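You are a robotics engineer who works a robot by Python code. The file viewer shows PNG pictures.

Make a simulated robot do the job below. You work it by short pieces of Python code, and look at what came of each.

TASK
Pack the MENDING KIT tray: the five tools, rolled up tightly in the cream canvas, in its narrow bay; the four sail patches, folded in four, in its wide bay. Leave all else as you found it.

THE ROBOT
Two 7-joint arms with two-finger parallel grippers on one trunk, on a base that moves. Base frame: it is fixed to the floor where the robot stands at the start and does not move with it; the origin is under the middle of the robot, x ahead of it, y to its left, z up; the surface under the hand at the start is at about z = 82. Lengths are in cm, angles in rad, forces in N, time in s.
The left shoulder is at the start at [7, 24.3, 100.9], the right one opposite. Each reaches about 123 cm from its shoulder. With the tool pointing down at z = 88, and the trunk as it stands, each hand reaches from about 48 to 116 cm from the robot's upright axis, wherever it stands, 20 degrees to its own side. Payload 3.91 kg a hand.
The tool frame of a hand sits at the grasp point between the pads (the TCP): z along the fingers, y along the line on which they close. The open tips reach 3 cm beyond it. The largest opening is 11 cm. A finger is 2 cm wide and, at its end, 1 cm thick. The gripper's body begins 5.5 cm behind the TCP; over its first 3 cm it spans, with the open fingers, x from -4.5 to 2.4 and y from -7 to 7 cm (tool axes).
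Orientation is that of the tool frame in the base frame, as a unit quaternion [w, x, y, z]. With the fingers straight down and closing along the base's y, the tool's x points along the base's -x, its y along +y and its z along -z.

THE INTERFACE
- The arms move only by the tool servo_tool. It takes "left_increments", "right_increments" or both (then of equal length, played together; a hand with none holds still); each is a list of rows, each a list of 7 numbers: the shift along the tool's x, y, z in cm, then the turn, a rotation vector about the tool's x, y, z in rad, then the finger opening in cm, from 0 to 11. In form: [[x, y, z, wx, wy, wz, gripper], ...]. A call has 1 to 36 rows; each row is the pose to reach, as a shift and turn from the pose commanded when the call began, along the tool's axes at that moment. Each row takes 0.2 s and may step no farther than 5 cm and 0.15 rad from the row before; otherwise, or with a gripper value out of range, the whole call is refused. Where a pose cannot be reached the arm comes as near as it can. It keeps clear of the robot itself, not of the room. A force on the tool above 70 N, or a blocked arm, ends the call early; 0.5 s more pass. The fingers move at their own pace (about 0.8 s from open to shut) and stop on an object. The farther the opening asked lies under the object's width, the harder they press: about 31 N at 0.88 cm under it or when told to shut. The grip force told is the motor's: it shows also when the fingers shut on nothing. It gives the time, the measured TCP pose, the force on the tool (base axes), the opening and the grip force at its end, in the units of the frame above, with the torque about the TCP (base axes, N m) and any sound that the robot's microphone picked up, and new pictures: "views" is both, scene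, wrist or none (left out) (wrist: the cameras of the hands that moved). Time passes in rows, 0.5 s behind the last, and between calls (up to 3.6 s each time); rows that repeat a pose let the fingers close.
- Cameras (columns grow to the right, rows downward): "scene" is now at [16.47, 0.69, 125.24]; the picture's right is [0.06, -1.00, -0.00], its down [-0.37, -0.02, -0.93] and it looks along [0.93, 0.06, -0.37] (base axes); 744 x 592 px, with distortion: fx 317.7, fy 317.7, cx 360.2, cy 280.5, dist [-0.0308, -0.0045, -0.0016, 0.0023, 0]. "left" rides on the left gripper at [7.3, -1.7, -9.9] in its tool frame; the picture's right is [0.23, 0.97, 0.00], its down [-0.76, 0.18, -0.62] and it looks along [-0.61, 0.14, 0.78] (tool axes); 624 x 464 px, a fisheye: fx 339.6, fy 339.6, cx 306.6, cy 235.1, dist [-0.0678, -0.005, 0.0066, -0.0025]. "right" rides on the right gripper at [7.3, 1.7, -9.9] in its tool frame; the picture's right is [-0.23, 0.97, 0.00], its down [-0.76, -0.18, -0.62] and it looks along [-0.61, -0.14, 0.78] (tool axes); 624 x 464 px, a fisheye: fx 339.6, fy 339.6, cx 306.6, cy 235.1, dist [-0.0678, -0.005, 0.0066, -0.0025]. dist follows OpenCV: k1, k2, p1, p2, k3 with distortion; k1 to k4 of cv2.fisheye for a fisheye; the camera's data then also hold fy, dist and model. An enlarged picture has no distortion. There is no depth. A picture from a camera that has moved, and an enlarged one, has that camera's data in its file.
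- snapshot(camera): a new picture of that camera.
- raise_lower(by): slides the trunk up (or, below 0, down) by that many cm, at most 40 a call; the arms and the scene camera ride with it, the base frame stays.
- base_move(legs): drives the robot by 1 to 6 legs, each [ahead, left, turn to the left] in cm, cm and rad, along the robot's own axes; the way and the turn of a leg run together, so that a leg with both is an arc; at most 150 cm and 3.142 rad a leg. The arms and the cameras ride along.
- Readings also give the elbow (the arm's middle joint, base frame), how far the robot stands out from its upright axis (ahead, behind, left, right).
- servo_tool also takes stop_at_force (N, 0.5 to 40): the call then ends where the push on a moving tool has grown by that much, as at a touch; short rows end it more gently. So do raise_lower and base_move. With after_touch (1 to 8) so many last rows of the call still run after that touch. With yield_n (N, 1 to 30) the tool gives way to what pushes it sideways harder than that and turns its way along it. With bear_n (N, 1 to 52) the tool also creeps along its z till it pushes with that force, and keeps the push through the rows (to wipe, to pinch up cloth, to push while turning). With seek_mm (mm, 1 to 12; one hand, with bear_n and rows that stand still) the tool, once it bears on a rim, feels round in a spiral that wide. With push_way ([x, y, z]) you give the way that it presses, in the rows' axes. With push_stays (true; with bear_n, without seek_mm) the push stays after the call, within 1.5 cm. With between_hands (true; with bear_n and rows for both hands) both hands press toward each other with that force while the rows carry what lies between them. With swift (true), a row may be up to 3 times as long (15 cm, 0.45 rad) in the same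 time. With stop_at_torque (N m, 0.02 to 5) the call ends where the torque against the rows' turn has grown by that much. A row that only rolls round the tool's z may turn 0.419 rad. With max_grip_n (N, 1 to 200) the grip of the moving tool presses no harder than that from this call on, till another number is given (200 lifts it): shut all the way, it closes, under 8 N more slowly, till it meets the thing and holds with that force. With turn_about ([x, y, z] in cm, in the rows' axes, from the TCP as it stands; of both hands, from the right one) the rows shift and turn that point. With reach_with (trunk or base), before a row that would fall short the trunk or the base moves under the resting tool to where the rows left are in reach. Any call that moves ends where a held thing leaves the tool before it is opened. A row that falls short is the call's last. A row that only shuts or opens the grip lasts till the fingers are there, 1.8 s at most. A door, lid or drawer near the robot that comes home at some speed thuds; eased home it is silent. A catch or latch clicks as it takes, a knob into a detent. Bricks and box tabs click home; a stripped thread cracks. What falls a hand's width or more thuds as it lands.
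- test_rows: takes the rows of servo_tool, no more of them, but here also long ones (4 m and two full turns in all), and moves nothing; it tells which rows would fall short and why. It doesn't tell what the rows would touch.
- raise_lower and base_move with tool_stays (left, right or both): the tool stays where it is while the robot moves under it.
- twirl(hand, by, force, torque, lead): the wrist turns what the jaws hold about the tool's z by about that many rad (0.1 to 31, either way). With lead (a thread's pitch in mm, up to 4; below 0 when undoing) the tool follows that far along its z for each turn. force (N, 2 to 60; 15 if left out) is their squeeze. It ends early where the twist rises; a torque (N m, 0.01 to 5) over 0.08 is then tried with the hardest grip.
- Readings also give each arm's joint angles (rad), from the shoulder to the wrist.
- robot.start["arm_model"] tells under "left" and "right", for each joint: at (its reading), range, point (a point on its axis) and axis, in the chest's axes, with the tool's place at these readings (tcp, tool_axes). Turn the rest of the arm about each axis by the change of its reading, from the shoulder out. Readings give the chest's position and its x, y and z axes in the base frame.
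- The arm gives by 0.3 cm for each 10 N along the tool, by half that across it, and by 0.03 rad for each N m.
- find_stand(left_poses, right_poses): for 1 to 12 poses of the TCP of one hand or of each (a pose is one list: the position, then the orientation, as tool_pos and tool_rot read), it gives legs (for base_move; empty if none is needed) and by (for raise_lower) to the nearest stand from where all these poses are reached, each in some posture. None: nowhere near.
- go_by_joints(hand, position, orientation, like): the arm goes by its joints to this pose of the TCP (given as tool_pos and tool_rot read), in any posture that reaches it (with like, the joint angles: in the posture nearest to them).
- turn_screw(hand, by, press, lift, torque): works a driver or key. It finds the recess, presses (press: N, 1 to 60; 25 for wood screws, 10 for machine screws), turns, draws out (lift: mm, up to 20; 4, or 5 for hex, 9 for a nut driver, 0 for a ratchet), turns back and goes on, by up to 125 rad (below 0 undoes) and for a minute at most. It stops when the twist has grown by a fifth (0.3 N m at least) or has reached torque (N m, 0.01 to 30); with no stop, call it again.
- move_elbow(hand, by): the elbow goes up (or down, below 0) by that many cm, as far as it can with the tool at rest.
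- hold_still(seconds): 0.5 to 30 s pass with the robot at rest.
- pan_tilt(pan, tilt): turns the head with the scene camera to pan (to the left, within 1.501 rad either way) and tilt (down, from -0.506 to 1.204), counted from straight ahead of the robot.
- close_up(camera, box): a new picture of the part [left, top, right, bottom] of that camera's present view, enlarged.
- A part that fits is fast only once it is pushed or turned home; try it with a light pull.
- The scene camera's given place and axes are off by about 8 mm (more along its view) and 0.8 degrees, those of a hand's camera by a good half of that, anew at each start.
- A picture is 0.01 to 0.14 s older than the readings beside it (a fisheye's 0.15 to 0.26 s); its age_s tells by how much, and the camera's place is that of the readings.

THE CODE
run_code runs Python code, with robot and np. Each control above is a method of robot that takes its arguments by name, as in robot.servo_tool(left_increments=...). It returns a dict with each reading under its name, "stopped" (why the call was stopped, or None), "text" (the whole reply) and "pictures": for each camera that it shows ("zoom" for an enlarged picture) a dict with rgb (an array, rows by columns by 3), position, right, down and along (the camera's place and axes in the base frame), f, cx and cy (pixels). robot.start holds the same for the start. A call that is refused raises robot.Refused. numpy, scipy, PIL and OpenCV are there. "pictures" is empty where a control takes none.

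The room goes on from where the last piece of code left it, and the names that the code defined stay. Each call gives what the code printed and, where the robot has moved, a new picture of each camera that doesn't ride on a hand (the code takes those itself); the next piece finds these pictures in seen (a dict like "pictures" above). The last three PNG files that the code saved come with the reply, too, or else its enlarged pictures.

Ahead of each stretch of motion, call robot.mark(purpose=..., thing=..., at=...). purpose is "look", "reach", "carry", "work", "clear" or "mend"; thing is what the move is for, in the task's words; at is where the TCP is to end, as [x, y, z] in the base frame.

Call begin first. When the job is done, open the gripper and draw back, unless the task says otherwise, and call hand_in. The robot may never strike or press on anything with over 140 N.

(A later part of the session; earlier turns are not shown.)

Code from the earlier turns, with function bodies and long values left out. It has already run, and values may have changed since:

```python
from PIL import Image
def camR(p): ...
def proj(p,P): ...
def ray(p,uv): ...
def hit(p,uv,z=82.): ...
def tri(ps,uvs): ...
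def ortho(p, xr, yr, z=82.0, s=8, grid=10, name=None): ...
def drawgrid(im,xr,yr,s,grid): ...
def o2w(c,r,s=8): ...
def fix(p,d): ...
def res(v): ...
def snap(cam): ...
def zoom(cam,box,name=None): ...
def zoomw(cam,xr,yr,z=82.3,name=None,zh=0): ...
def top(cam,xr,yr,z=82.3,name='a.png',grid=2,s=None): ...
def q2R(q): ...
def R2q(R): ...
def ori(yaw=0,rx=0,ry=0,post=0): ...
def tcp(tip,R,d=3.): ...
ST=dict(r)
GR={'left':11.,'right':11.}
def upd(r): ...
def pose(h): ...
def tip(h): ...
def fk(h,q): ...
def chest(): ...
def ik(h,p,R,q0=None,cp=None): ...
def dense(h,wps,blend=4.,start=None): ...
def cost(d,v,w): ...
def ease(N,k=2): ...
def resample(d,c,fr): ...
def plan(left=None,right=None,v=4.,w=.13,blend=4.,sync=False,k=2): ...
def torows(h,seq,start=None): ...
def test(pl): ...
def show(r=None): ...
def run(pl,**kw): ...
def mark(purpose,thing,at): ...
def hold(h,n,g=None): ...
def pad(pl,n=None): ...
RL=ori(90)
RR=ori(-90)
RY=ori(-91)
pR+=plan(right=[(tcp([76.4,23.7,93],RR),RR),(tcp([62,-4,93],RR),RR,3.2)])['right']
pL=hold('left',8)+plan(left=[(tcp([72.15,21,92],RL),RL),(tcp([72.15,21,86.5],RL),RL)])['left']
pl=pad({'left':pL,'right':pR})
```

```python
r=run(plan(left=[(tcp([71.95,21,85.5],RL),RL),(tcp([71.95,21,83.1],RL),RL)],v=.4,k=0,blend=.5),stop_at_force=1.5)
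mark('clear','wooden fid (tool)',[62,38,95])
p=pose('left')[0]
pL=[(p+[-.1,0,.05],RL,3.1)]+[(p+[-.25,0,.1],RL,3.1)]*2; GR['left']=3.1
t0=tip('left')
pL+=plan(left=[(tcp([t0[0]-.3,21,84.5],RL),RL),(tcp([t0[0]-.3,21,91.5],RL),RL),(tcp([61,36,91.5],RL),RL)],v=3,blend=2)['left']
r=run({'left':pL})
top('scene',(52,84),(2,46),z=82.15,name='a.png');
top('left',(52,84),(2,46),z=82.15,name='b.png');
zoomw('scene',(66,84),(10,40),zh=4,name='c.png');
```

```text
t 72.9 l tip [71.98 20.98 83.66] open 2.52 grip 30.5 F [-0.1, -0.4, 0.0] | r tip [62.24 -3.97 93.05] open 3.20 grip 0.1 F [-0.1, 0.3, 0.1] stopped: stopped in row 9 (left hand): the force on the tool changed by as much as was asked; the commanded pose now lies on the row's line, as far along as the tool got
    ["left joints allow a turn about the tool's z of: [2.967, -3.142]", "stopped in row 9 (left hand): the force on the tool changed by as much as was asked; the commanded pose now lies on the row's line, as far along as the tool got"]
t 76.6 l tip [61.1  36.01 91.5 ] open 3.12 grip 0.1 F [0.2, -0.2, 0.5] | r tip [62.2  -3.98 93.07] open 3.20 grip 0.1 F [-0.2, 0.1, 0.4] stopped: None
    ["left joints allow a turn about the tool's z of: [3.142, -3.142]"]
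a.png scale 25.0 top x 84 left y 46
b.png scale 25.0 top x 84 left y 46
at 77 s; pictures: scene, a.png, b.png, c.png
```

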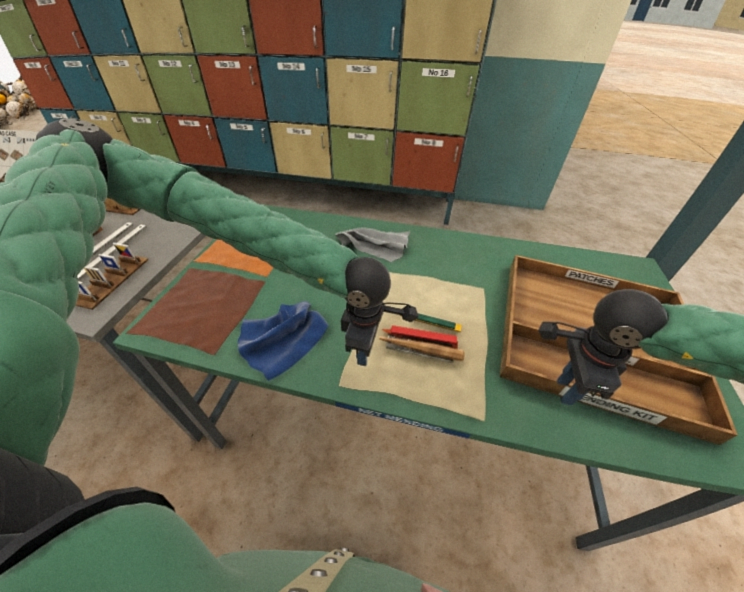

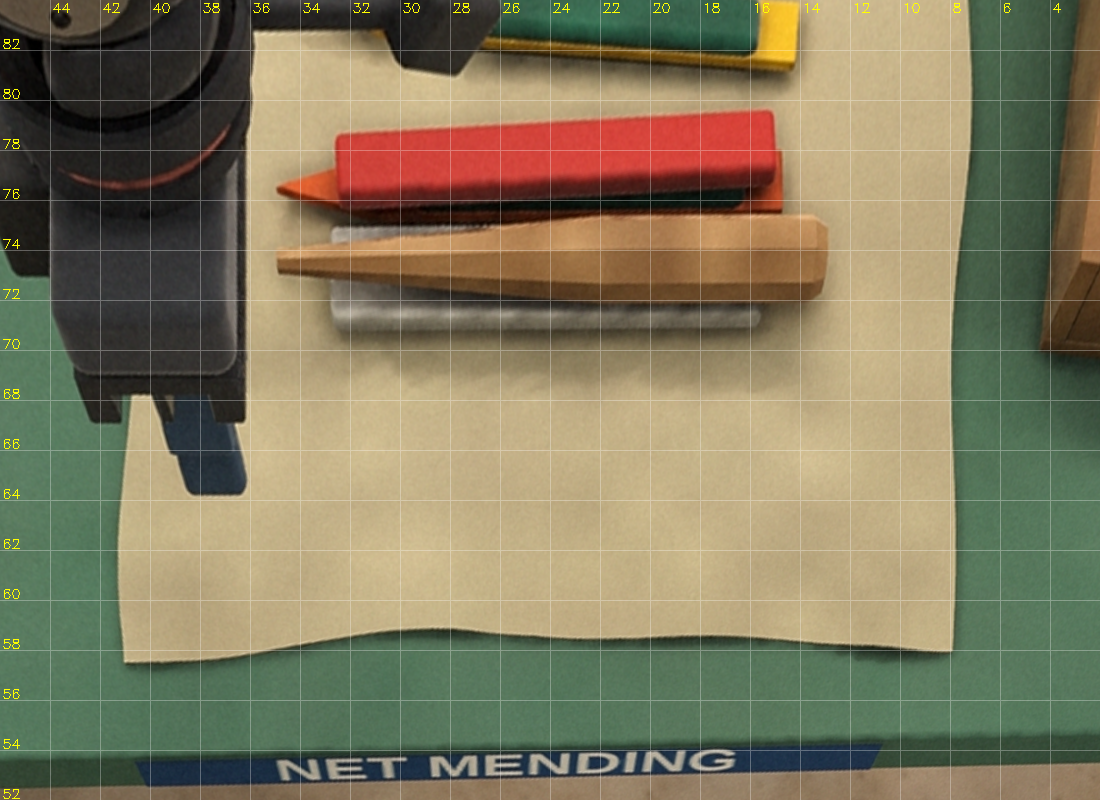

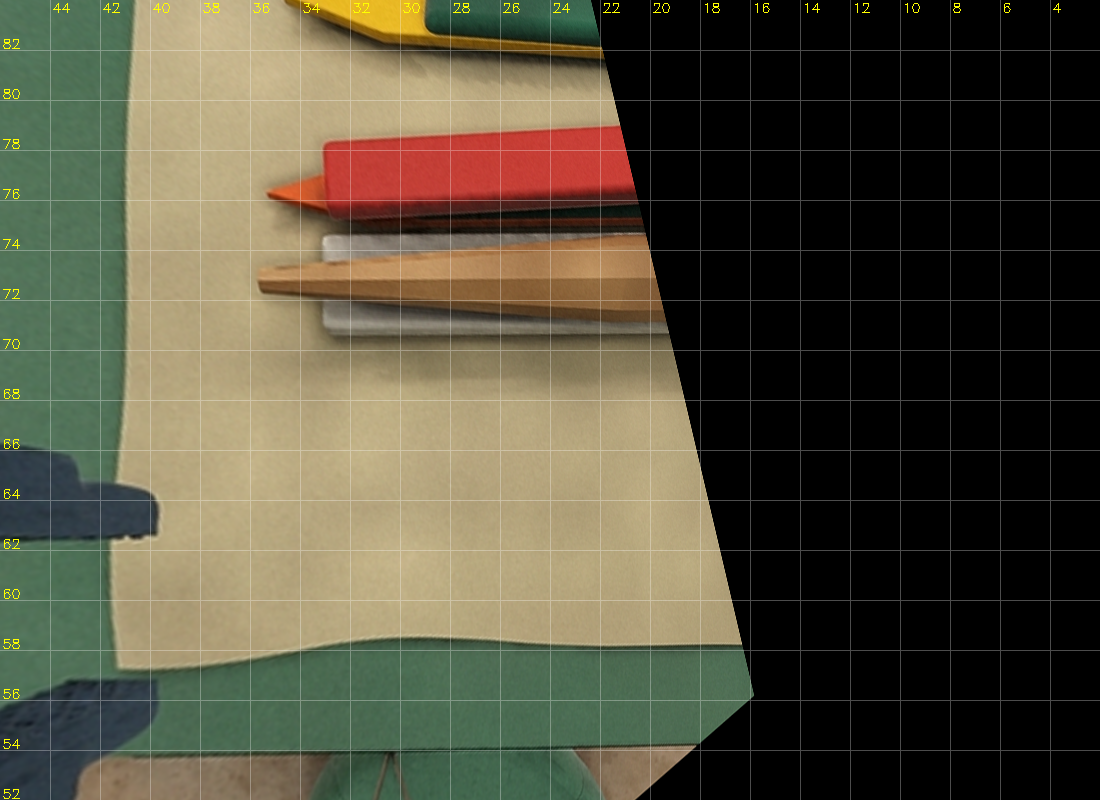

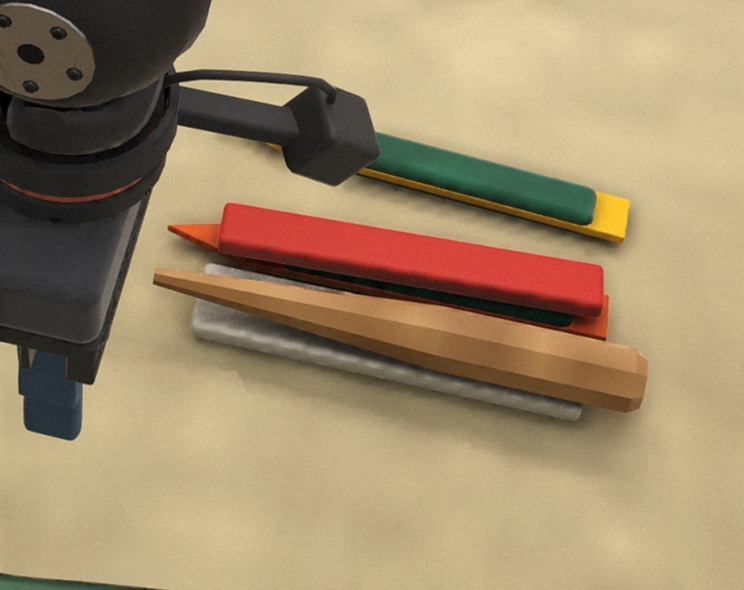

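```python
RY=ori(-90-4.)
mark('mend','yellow needle (tool) that slid off the bundle',[82.5,23.5,89])
pl=plan(right=[(tcp([80,15,93],RY),RY,4.4),(tcp([82.5,23.5,91],RY),RY),(tcp([82.5,23.5,87],RY),RY)],left=[(tcp([60,44,91.5],RL),RL)])
print(test(pl)['text']); r=run(pl)
top('right',(68,90),(10,38),z=83.0,name='b.png');
```

```text
every row is in reach
t 80.3 l tip [59.94 43.95 91.43] open 3.12 grip 0.0 F [-0.1, -0.1, 0.5] | r tip [82.46 23.36 87.  ] open 4.39 grip 0.1 F [-0.2, 0.3, 0.1] stopped: None
    ["left joints allow a turn about the tool's z of: [2.967, -3.142]", "right joints allow a turn about the tool's z of: [3.316, -2.793]"]
b.png scale 39.29 top x 90 left y 38
at 80 s; pictures: scene, b.png
```

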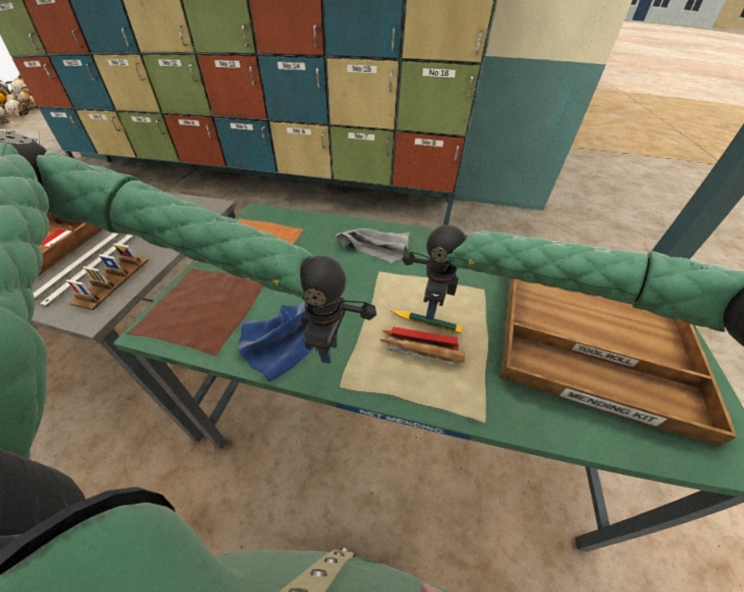

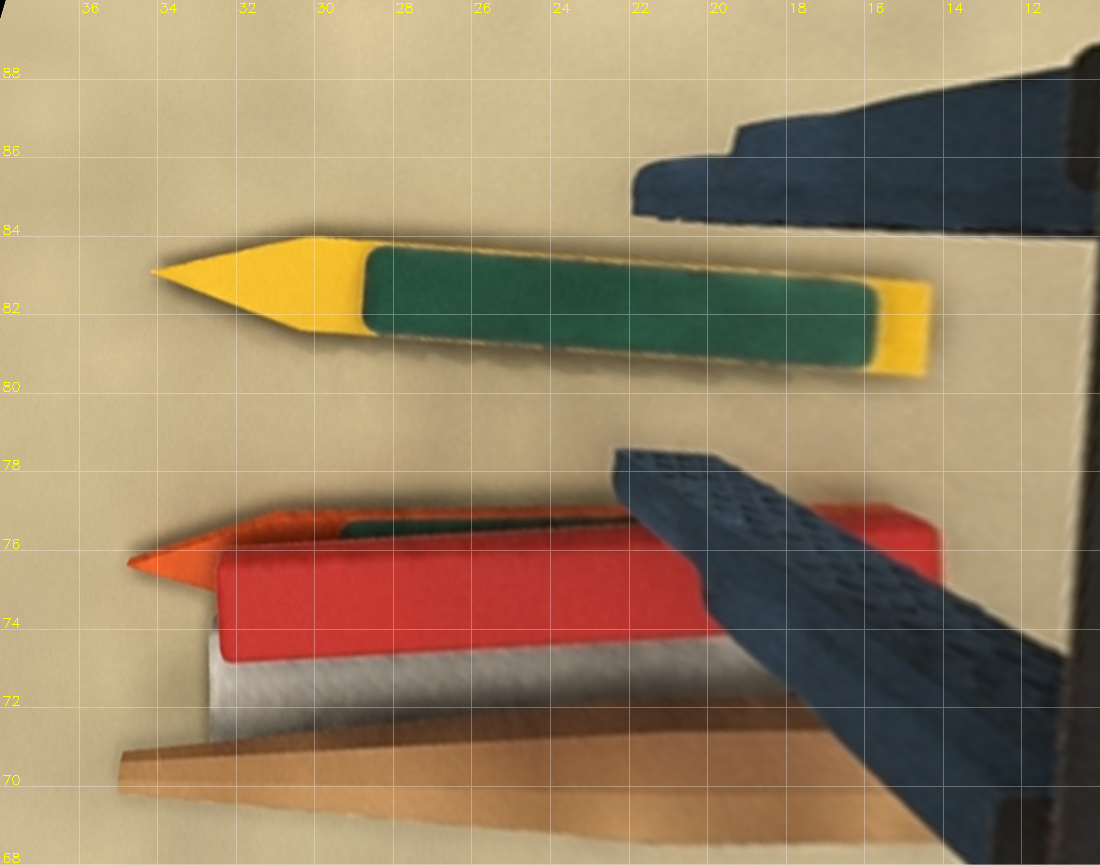

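```python
pR=plan(right=[(tcp([82.3,23.4,84.5],RY),RY),(tcp([82.3,23.4,82.45],RY),RY)],v=1.2,k=1)['right']; pR+=[pR[-1]]+[(pR[-1][0],RY,0.)]*4
r=run({'right':pR})
assert 2.1<ST['right_opening']<2.7
RY2=ori(-89)
mark('mend','yellow needle (tool) back onto the bundle',[75.95,23.6,88])
r=run(plan(right=[(tcp([82.3,23.4,87.5],RY),RY),(tcp([75.95,23.6,87.5],RY2),RY2),(tcp([75.95,23.6,85.8],RY2),RY2)],v=2,blend=2))
r=run(plan(right=[(tcp([75.95,23.6,84.4],RY2),RY2)],v=.3,k=0),stop_at_force=1.5)
top('right',(68,84),(10,38),z=85.5,name='b.png');
zoomw('scene',(66,84),(10,40),zh=4,name='c.png');
```

```text
t 82.8 l tip [59.99 43.92 91.42] open 3.12 grip 0.0 F [0.1, -0.2, 0.4] | r tip [82.32 23.43 82.44] open 2.39 grip 30.7 F [0.2, -0.6, 2.2] stopped: None
    ['left_mean force: [-0.18, -0.28, 0.37]', 'right_mean force: [0.13, -0.3, 1.4]', "right joints allow a turn about the tool's z of: [3.84, -2.793]"]
t 84.8 l tip [60.01 43.92 91.41] open 3.12 grip 0.0 F [-0.2, -0.3, 0.3] | r tip [75.92 23.61 85.78] open 2.39 grip 30.6 F [0.0, 0.3, -0.1] stopped: None
    ["right joints allow a turn about the tool's z of: [3.316, -2.793]"]
t 86.3 l tip [60.   43.91 91.42] open 3.12 grip 0.1 F [0.0, -0.4, 0.5] | r tip [75.98 23.53 85.07] open 2.39 grip 31.1 F [0.1, 0.4, 1.2] stopped: stopped in row 5 (right hand): the force on the tool changed by as much as was asked; the commanded pose now lies on the row's line, as far along as the tool got
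    ["right joints allow a turn about the tool's z of: [3.316, -2.793]", "stopped in row 5 (right hand): the force on the tool changed by as much as was asked; the commanded pose now lies on the row's line, as far along as the tool got"]
b.png scale 39.29 top x 84 left y 38
at 89 s; pictures: scene, b.png, c.png
```

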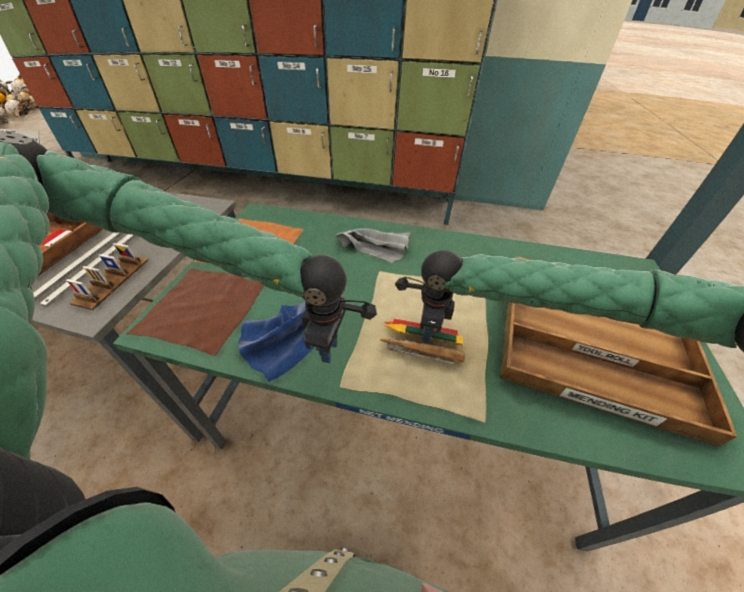

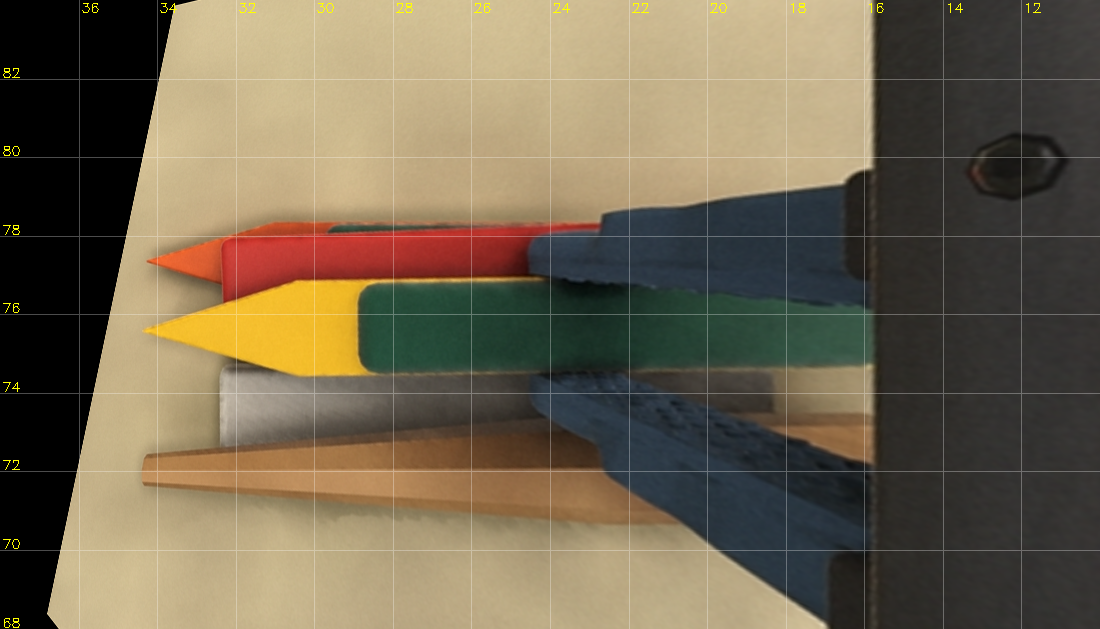

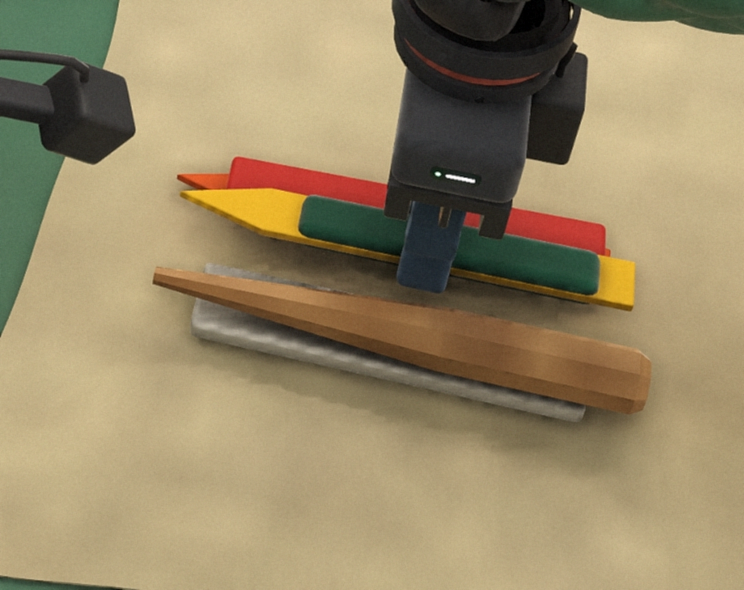

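```python
mark('reach','near edge of the cream canvas',[59.5,12.5,89])
p=pose('right')[0]
pR=[(p+[0.1,0,.05],RY2,3.2)]*4; GR['right']=3.2
EL=ori(90,-10); ER=ori(-90,10)
pR+=plan(right=[(tcp([76.1,23.6,91],RY2),RY2),(tcp([60,12.5,91],ER),ER,3.4),(tcp([60,12.5,86],ER),ER)],v=3,blend=2)['right']
pL=hold('left',9)+plan(left=[(tcp([59.8,36.5,86],EL),EL,3.4)],v=2)['left']
pl=pad({'left':pL,'right':pR}); print(test(pl)['text']); r=run(pl)
top('scene',(52,84),(2,46),z=82.15,name='a.png');
zoomw('scene',(66,84),(10,40),zh=4,name='c.png');
Image.fromarray(np.hstack([snap('left')['rgb'],snap('right')['rgb']])).save('b.png')
```

```text
every row is in reach
t 93.1 l tip [59.74 36.71 85.99] open 3.43 grip 0.2 F [-0.2, -0.4, 0.2] | r tip [60.01 12.64 86.09] open 3.48 grip 0.0 F [-0.1, 0.0, 0.1] stopped: None
    ["left joints allow a turn about the tool's z of: [3.142, -3.142]", "right joints allow a turn about the tool's z of: [3.316, -2.967]"]
a.png scale 25.0 top x 84 left y 46
at 93 s; pictures: scene, a.png, c.png, b.png
```

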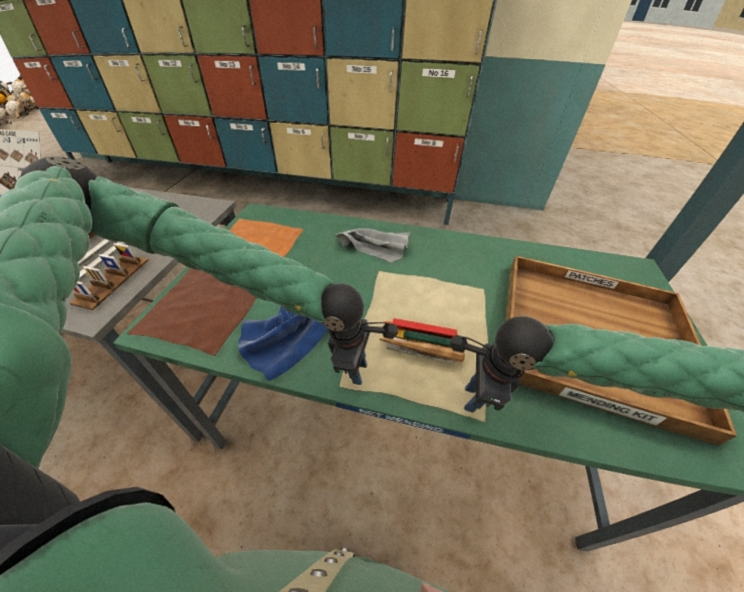

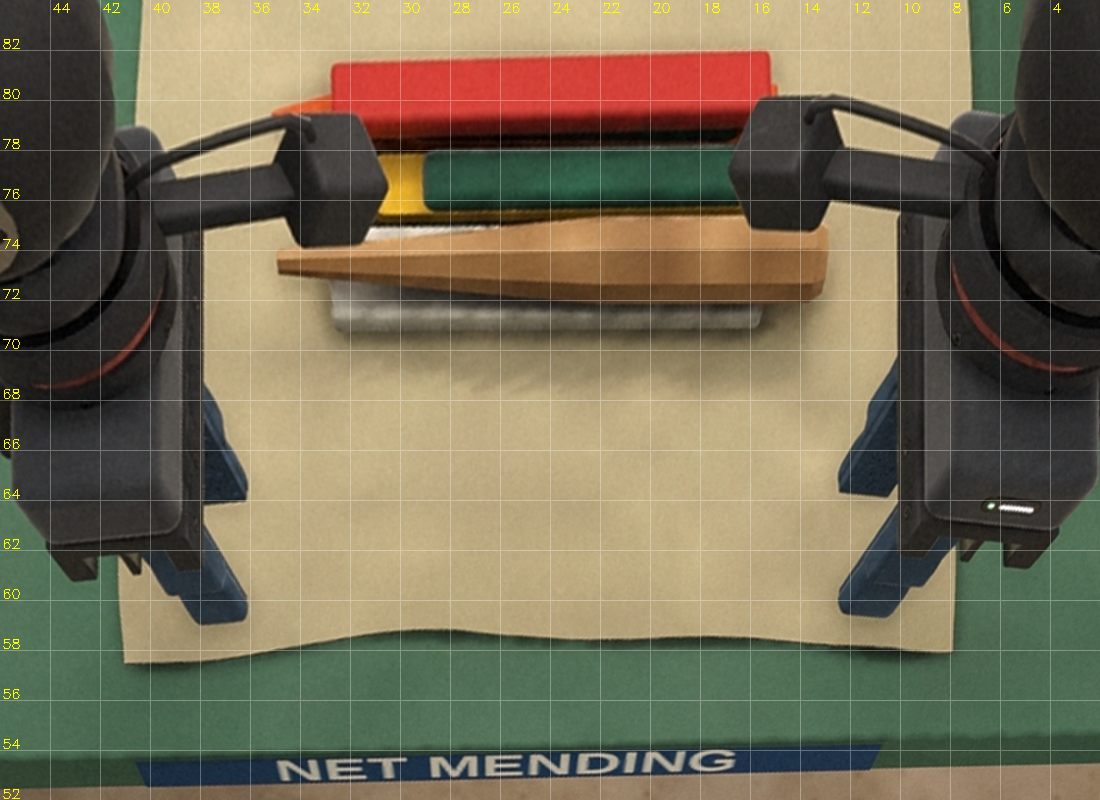

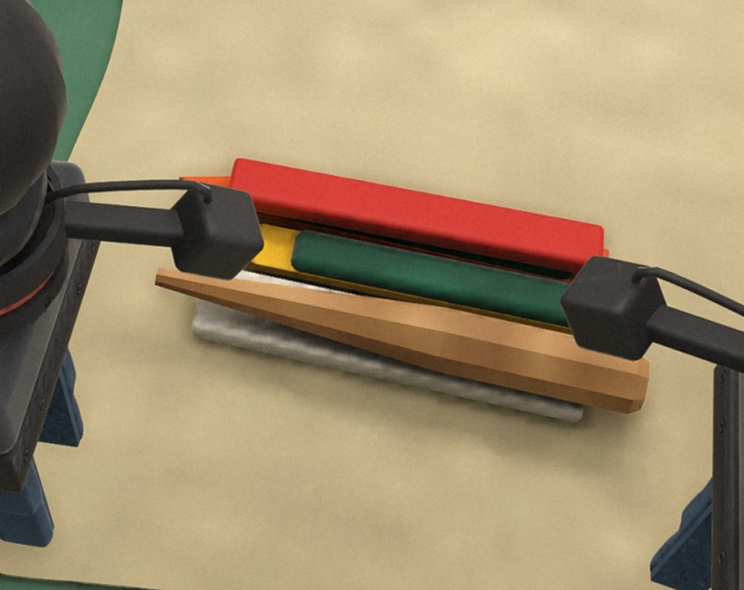

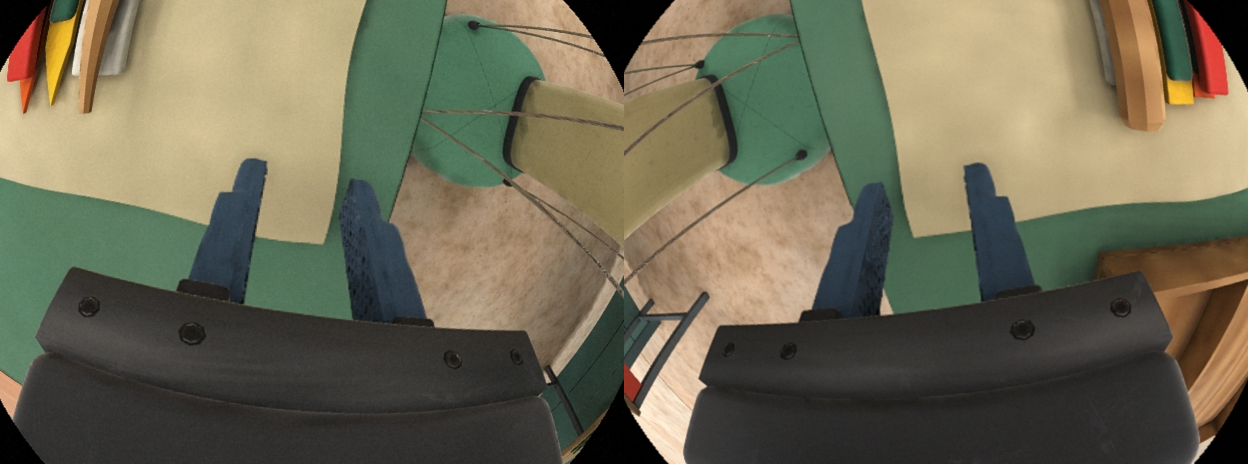

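```python
mark('reach','near edge of the cream canvas',[60.5,12.5,85.2])
pl=plan(left=[(tcp([59.9,36.5,84],RL),RL),(tcp([59.9,36.5,82.45],RL),RL)],right=[(tcp([60.5,12.5,84],RR),RR),(tcp([60.5,12.5,82.45],RR),RR)],v=1.2,k=1)
print(test(pl)['text']); r=run(pl)
def pinch(hs,shift,bear=4.,n0=4,ops=None):
    "press on the cloth and shut; shift = {hand: world vector travelled while shutting}"
    pl={}
    for h in hs:
        p,R=pose(h); w=GR[h]; o=ops or [x for x in np.arange(w-.7,1.15,-.7)]+[0.]
        s=[(p,R,w)]*n0+[(p+np.array(shift.get(h,[0,0,0]))*(1-g/w),R,float(g)) for g in o]
        pl[h]=s+[s[-1]]*3
    return run(pad(pl),bear_n=bear)
r=pinch(['left','right'],{'left':[1.4,0,0],'right':[1.4,0,0]})
top('scene',(52,84),(2,46),z=82.15,name='a.png');
def wrists(name='b.png',box=None):
    if box is None: Image.fromarray(np.hstack([snap('left')['rgb'],snap('right')['rgb']])).save(name)
    else: Image.fromarray(np.hstack([zoom(c,box)['rgb'] for c in('left','right')])).save(name)
wrists('b.png',[200,90,420,290])
```

```text
every row is in reach
t 94.6 l tip [59.88 36.47 82.46] open 3.43 grip 0.0 F [-0.4, -0.4, 0.5] | r tip [60.52 12.47 82.43] open 3.48 grip 0.0 F [0.1, 0.2, 0.3] stopped: None
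    ["left joints allow a turn about the tool's z of: [3.142, -3.142]", "right joints allow a turn about the tool's z of: [3.491, -3.142]"]
t 96.9 l tip [61.29 36.47 82.19] open 0.23 grip 30.6 F [-1.0, -1.1, 4.0] | r tip [61.87 12.58 82.17] open 0.23 grip 31.2 F [-1.5, 0.3, 4.4] stopped: None
    ['left_mean force: [-1.09, -1.22, 4.17]', 'right_mean force: [-1.33, 0.35, 4.56]', "left joints allow a turn about the tool's z of: [3.142, -3.142]", "right joints allow a turn about the tool's z of: [3.665, -3.142]"]
a.png scale 25.0 top x 84 left y 46
at 97 s; pictures: scene, a.png, b.png
```

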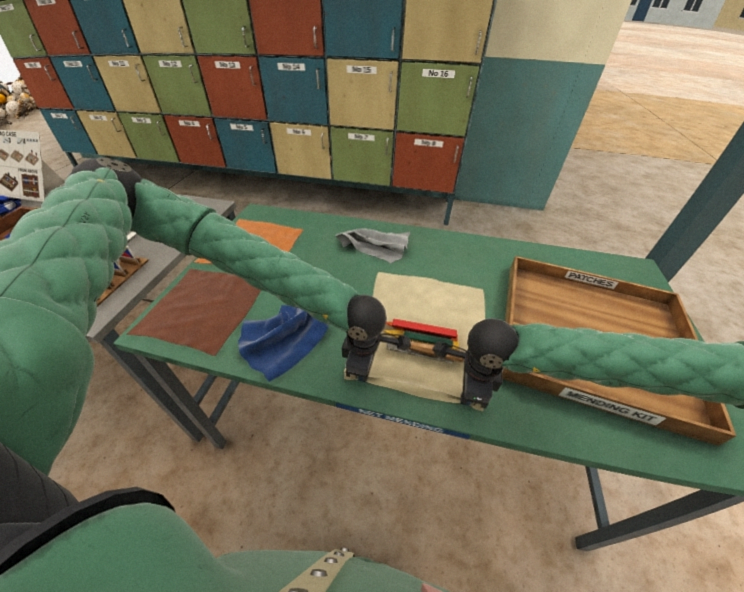

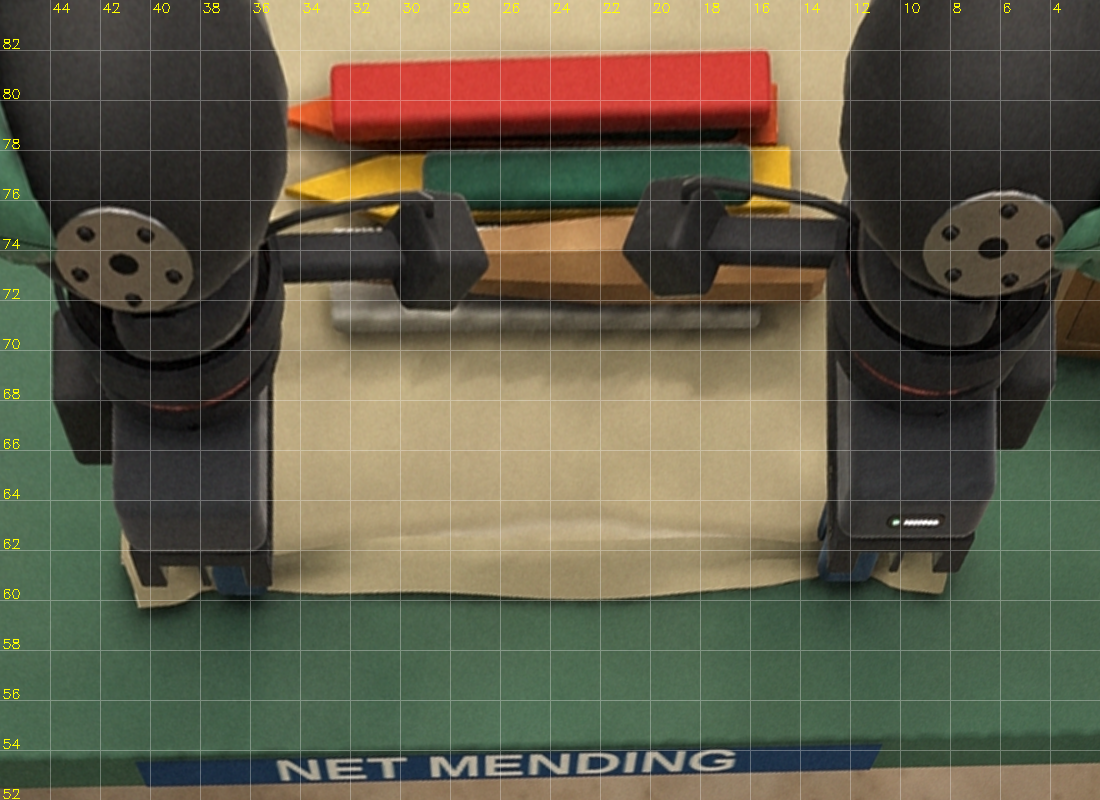

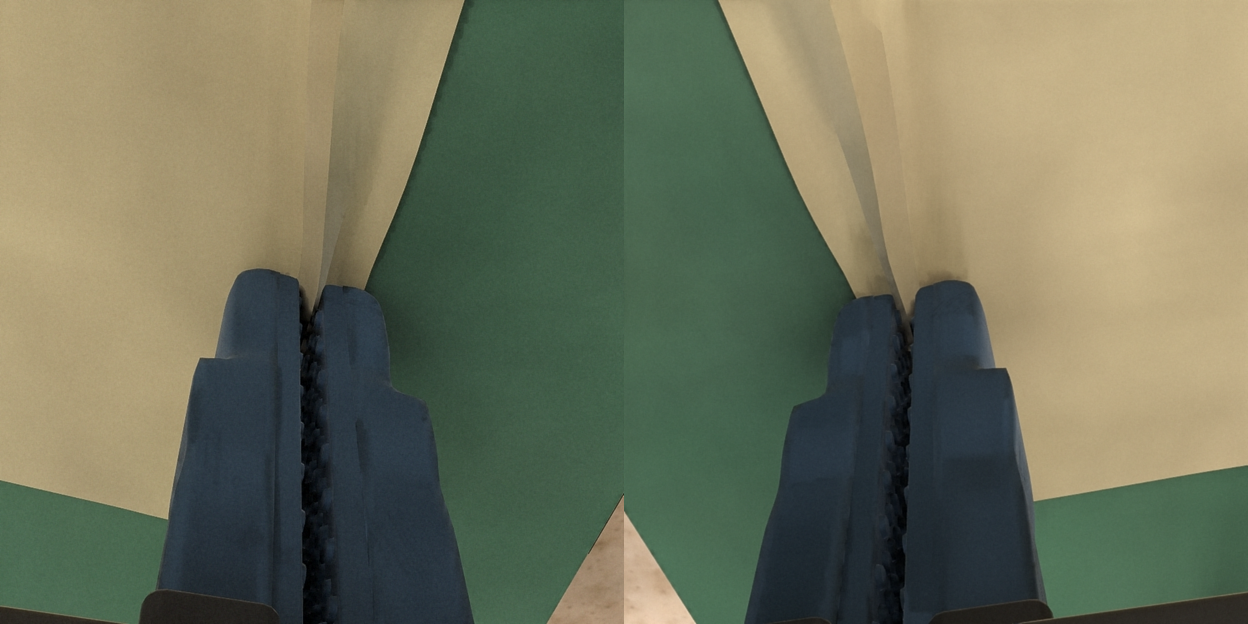

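```python
def both(pts,yl=36.5,yr=12.5,lean=0,g=None):
    "pts: (x,z,ry) of the finger tips, the same for both hands"
    o={}
    for h,y,s in(('left',yl,1),('right',yr,-1)):
        o[h]=[(tcp([x,y,z],ori(s*90,-s*lean,a)),ori(s*90,-s*lean,a),g) for x,z,a in pts]
    return o
mark('work','cream canvas flap over the five tools',[73,24.5,96.5])
pl=plan(**both([(62.2,85,0),(65,88.6,0),(69,91.3,5),(72.5,93.6,10)]),v=1.3,sync=True,blend=2)
print(test(pl)['text']); r=run(pl)
wrists('b.png'); zoomw('scene',(56,90),(2,46),zh=12,name='a.png');
```

```text
every row is in reach
t 100.4 l tip [72.46 36.51 93.55] open 0.23 grip 31.1 F [-0.1, -1.3, -0.4] | r tip [72.51 12.46 93.55] open 0.23 grip 31.0 F [0.2, 1.4, 0.2] stopped: None
    ["left joints allow a turn about the tool's z of: [2.618, -3.316]", "right joints allow a turn about the tool's z of: [3.316, -2.618]"]
at 100 s; pictures: scene, b.png, a.png
```

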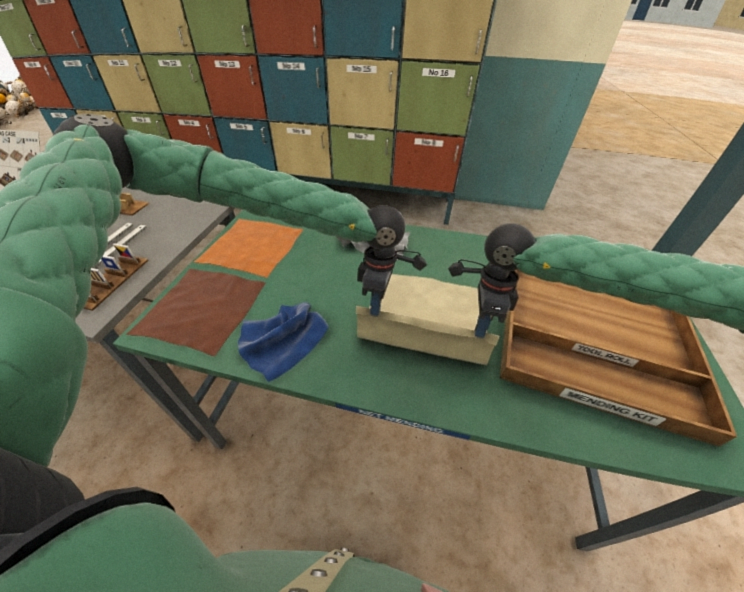

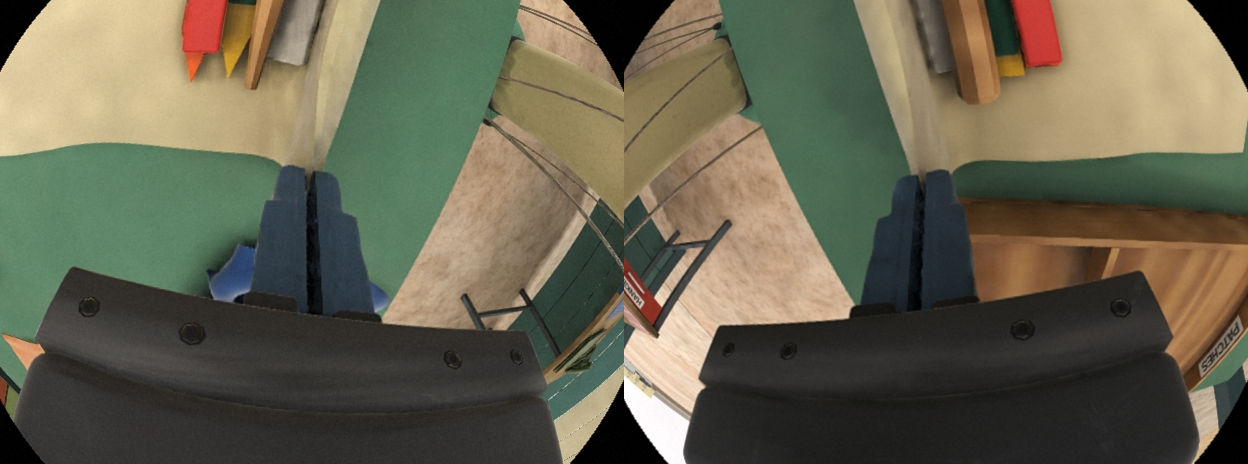

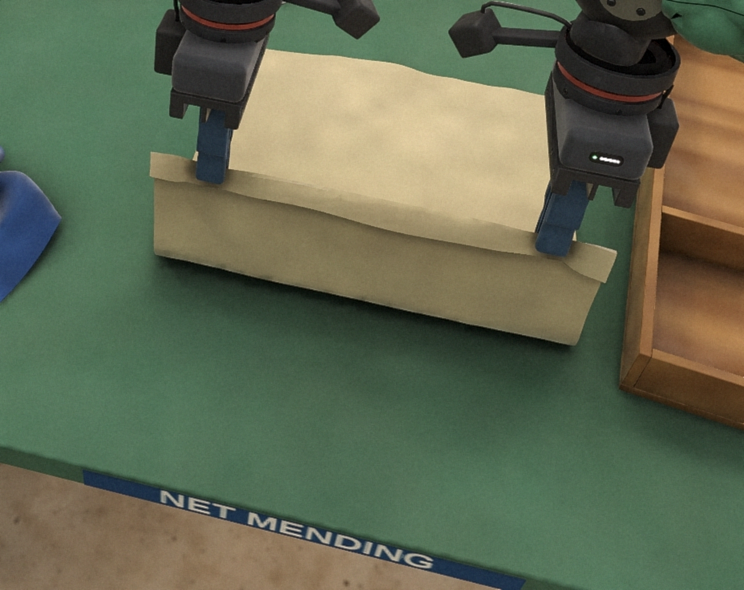

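```python
a=zoom('left',[150,0,390,180]); b=zoom('right',[240,0,480,180])
Image.fromarray(np.hstack([a['rgb'],b['rgb']])).save('a.png')
ia=ortho(snap('left'),(66,88),(24,44),z=83.5,s=30,grid=2); ib=ortho(snap('right'),(66,88),(4,24),z=83.5,s=30,grid=2)
Image.fromarray(np.hstack([ia,ib])).save('b.png'); print(a['position'],b['position'])
```

```text
[ 76.153  29.277 105.75 ] [ 76.396  19.894 106.075]
at 100 s; pictures: a.png, b.png
```

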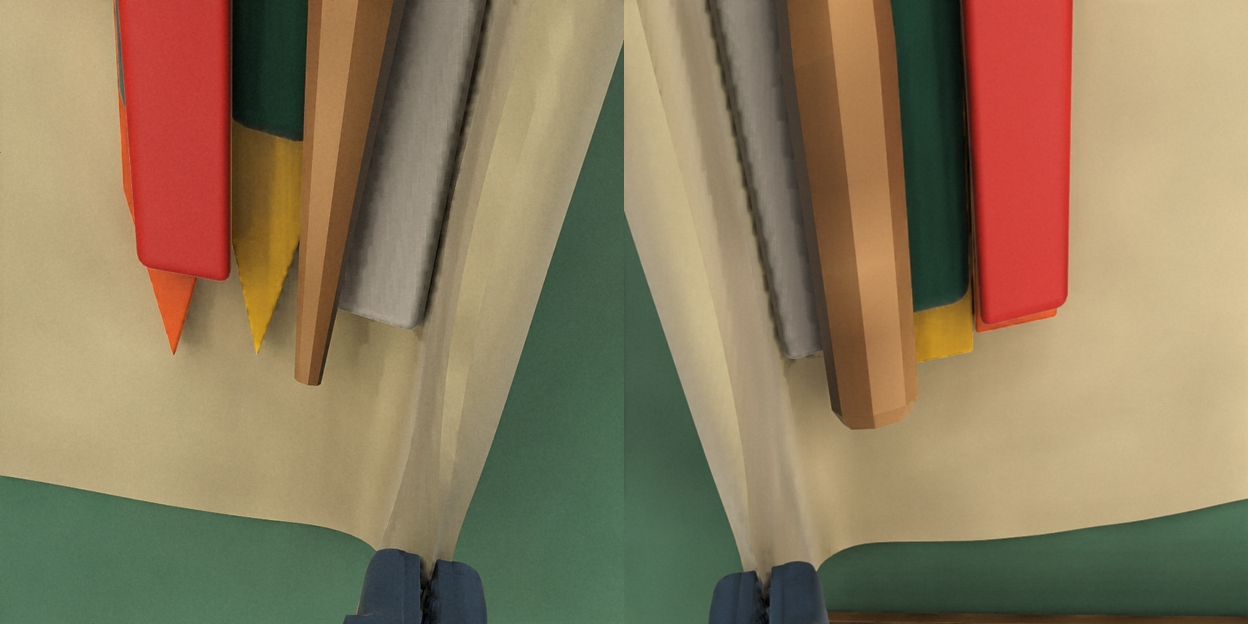

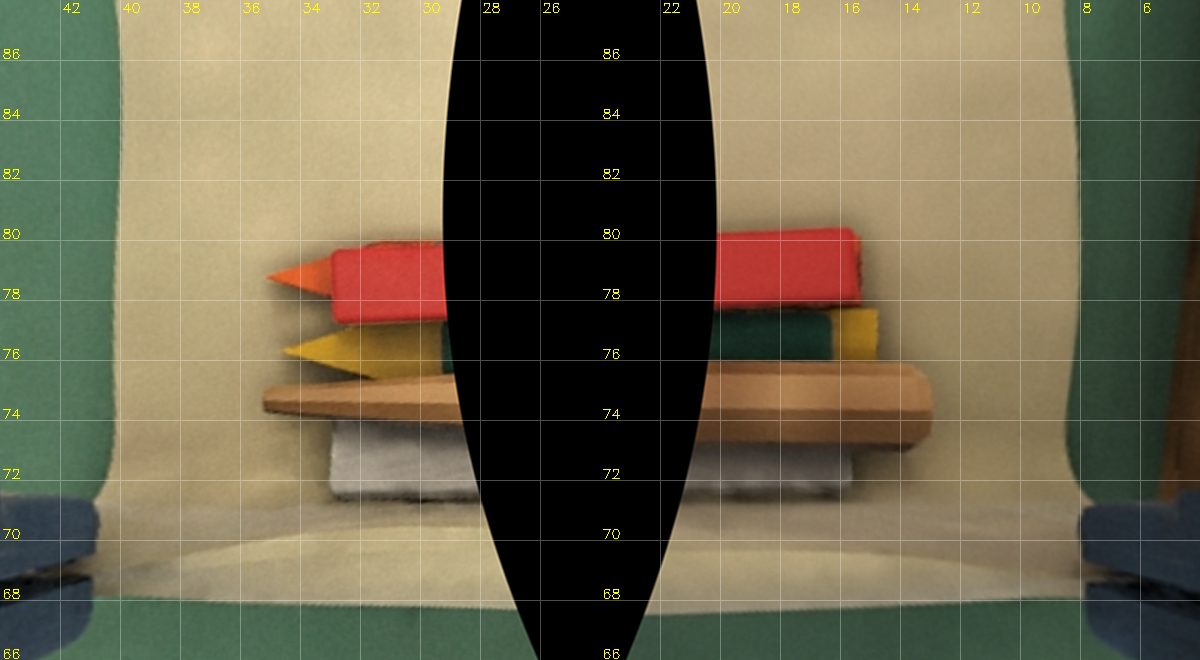

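```python
mark('work','cream canvas flap over the five tools',[79,24.5,96.5])
pl=plan(**both([(75.3,94.6,16),(78.3,94.0,24)]),v=.8,sync=True,blend=2)
r=run(pl)
def bundle_view(xr=(66,88)):
    a=zoom('left',[150,0,390,180]); b=zoom('right',[240,0,480,180])
    Image.fromarray(np.hstack([a['rgb'],b['rgb']])).save('a.png')
    ia=ortho(snap('left'),xr,(24,44),z=84,s=30,grid=2); ib=ortho(snap('right'),xr,(4,24),z=84,s=30,grid=2)
    Image.fromarray(np.hstack([ia,ib])).save('b.png'); print(a['position'],b['position'])
bundle_view(); wrists('c.png')
```

```text
t 103.1 l tip [78.24 36.51 93.99] open 0.23 grip 30.7 F [0.1, -1.8, 0.2] | r tip [78.32 12.42 93.99] open 0.23 grip 31.3 F [-0.3, 2.0, 0.2] stopped: None
    ["left joints allow a turn about the tool's z of: [2.443, -3.84]", "right joints allow a turn about the tool's z of: [3.84, -2.443]"]
[ 84.721  29.375 105.023] [ 85.233  19.864 105.095]
at 103 s; pictures: scene, a.png, b.png, c.png
```

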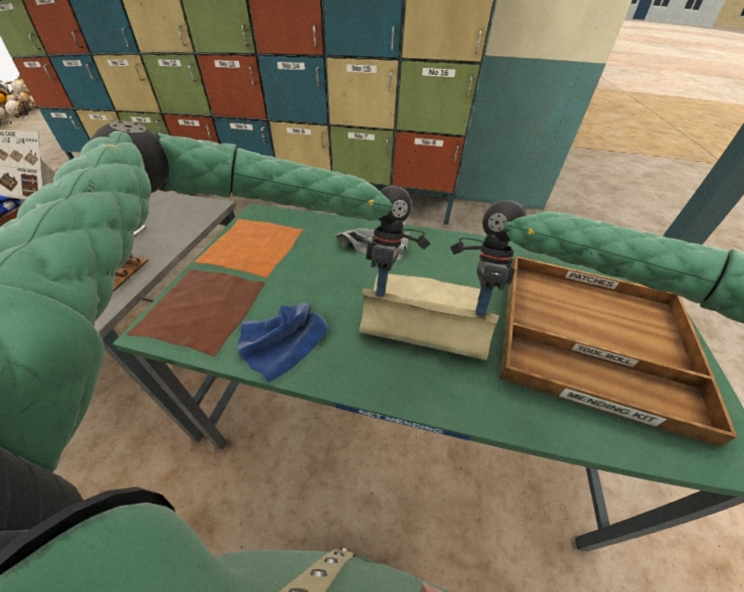

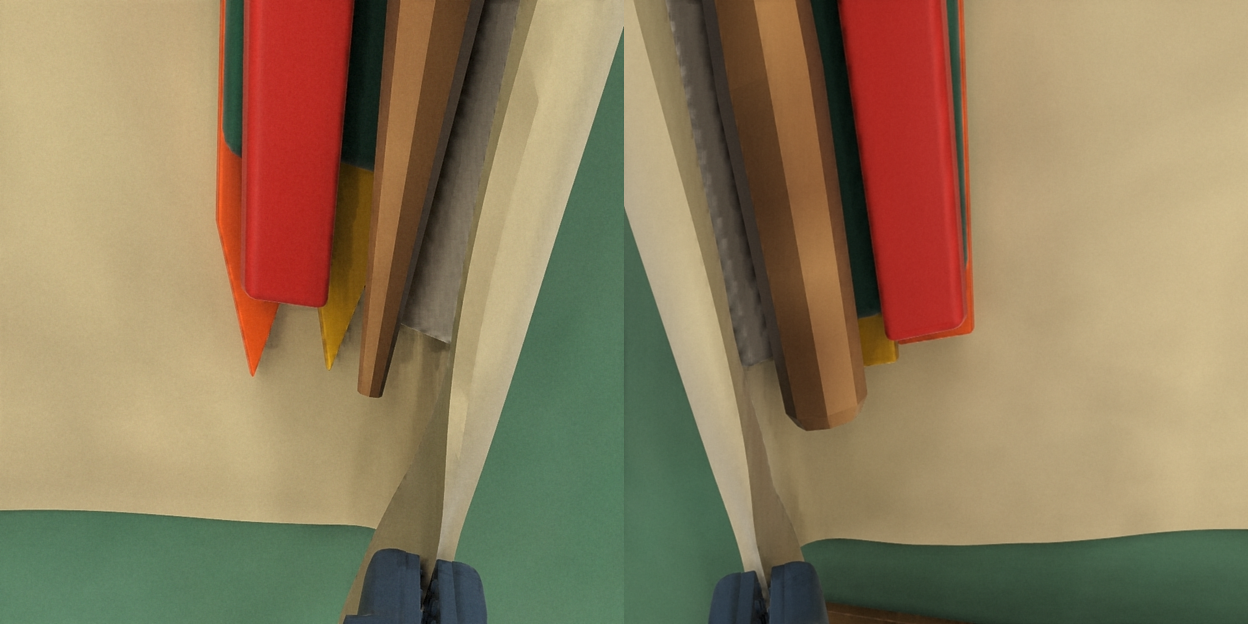

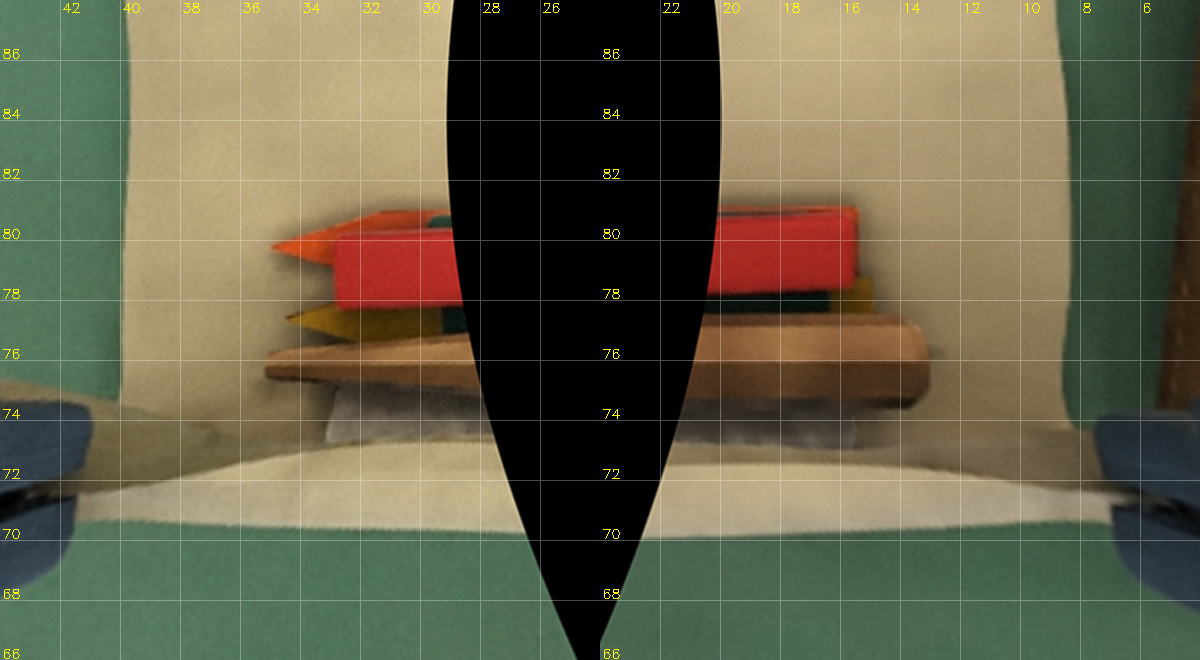

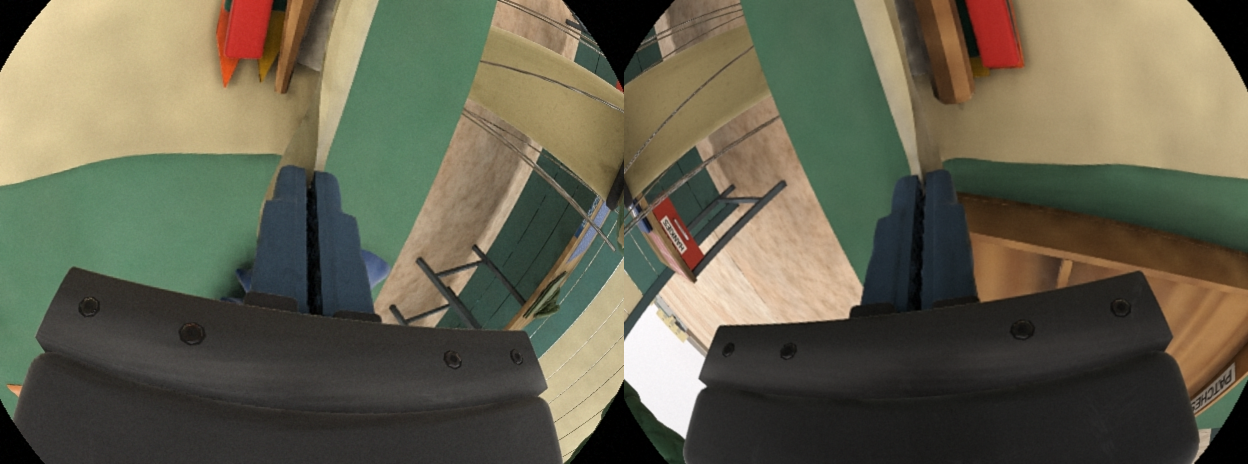

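```python
mark('work','cream canvas flap over the five tools',[85,24.5,86])
pl=plan(**both([(80.6,92.3,31),(82.4,89.9,38),(83.3,87.3,44),(83.3,85.2,48),(82.9,83.9,50)]),v=1.,sync=True,blend=1)
print(test(pl)['text']); r=run(pl)
wrists('c.png'); top('scene',(66,106),(2,46),z=82.15,name='a.png');
```

```text
every row is in reach
t 106.9 l tip [82.95 36.49 83.86] open 0.23 grip 30.7 F [1.0, 0.4, 0.1] | r tip [82.88 12.53 83.9 ] open 0.23 grip 31.1 F [-0.2, 0.5, 0.5] stopped: None
    ["left joints allow a turn about the tool's z of: [2.094, -4.014]", "right joints allow a turn about the tool's z of: [4.014, -2.094]"]
a.png scale 22.5 top x 106 left y 46
at 107 s; pictures: scene, c.png, a.png
```

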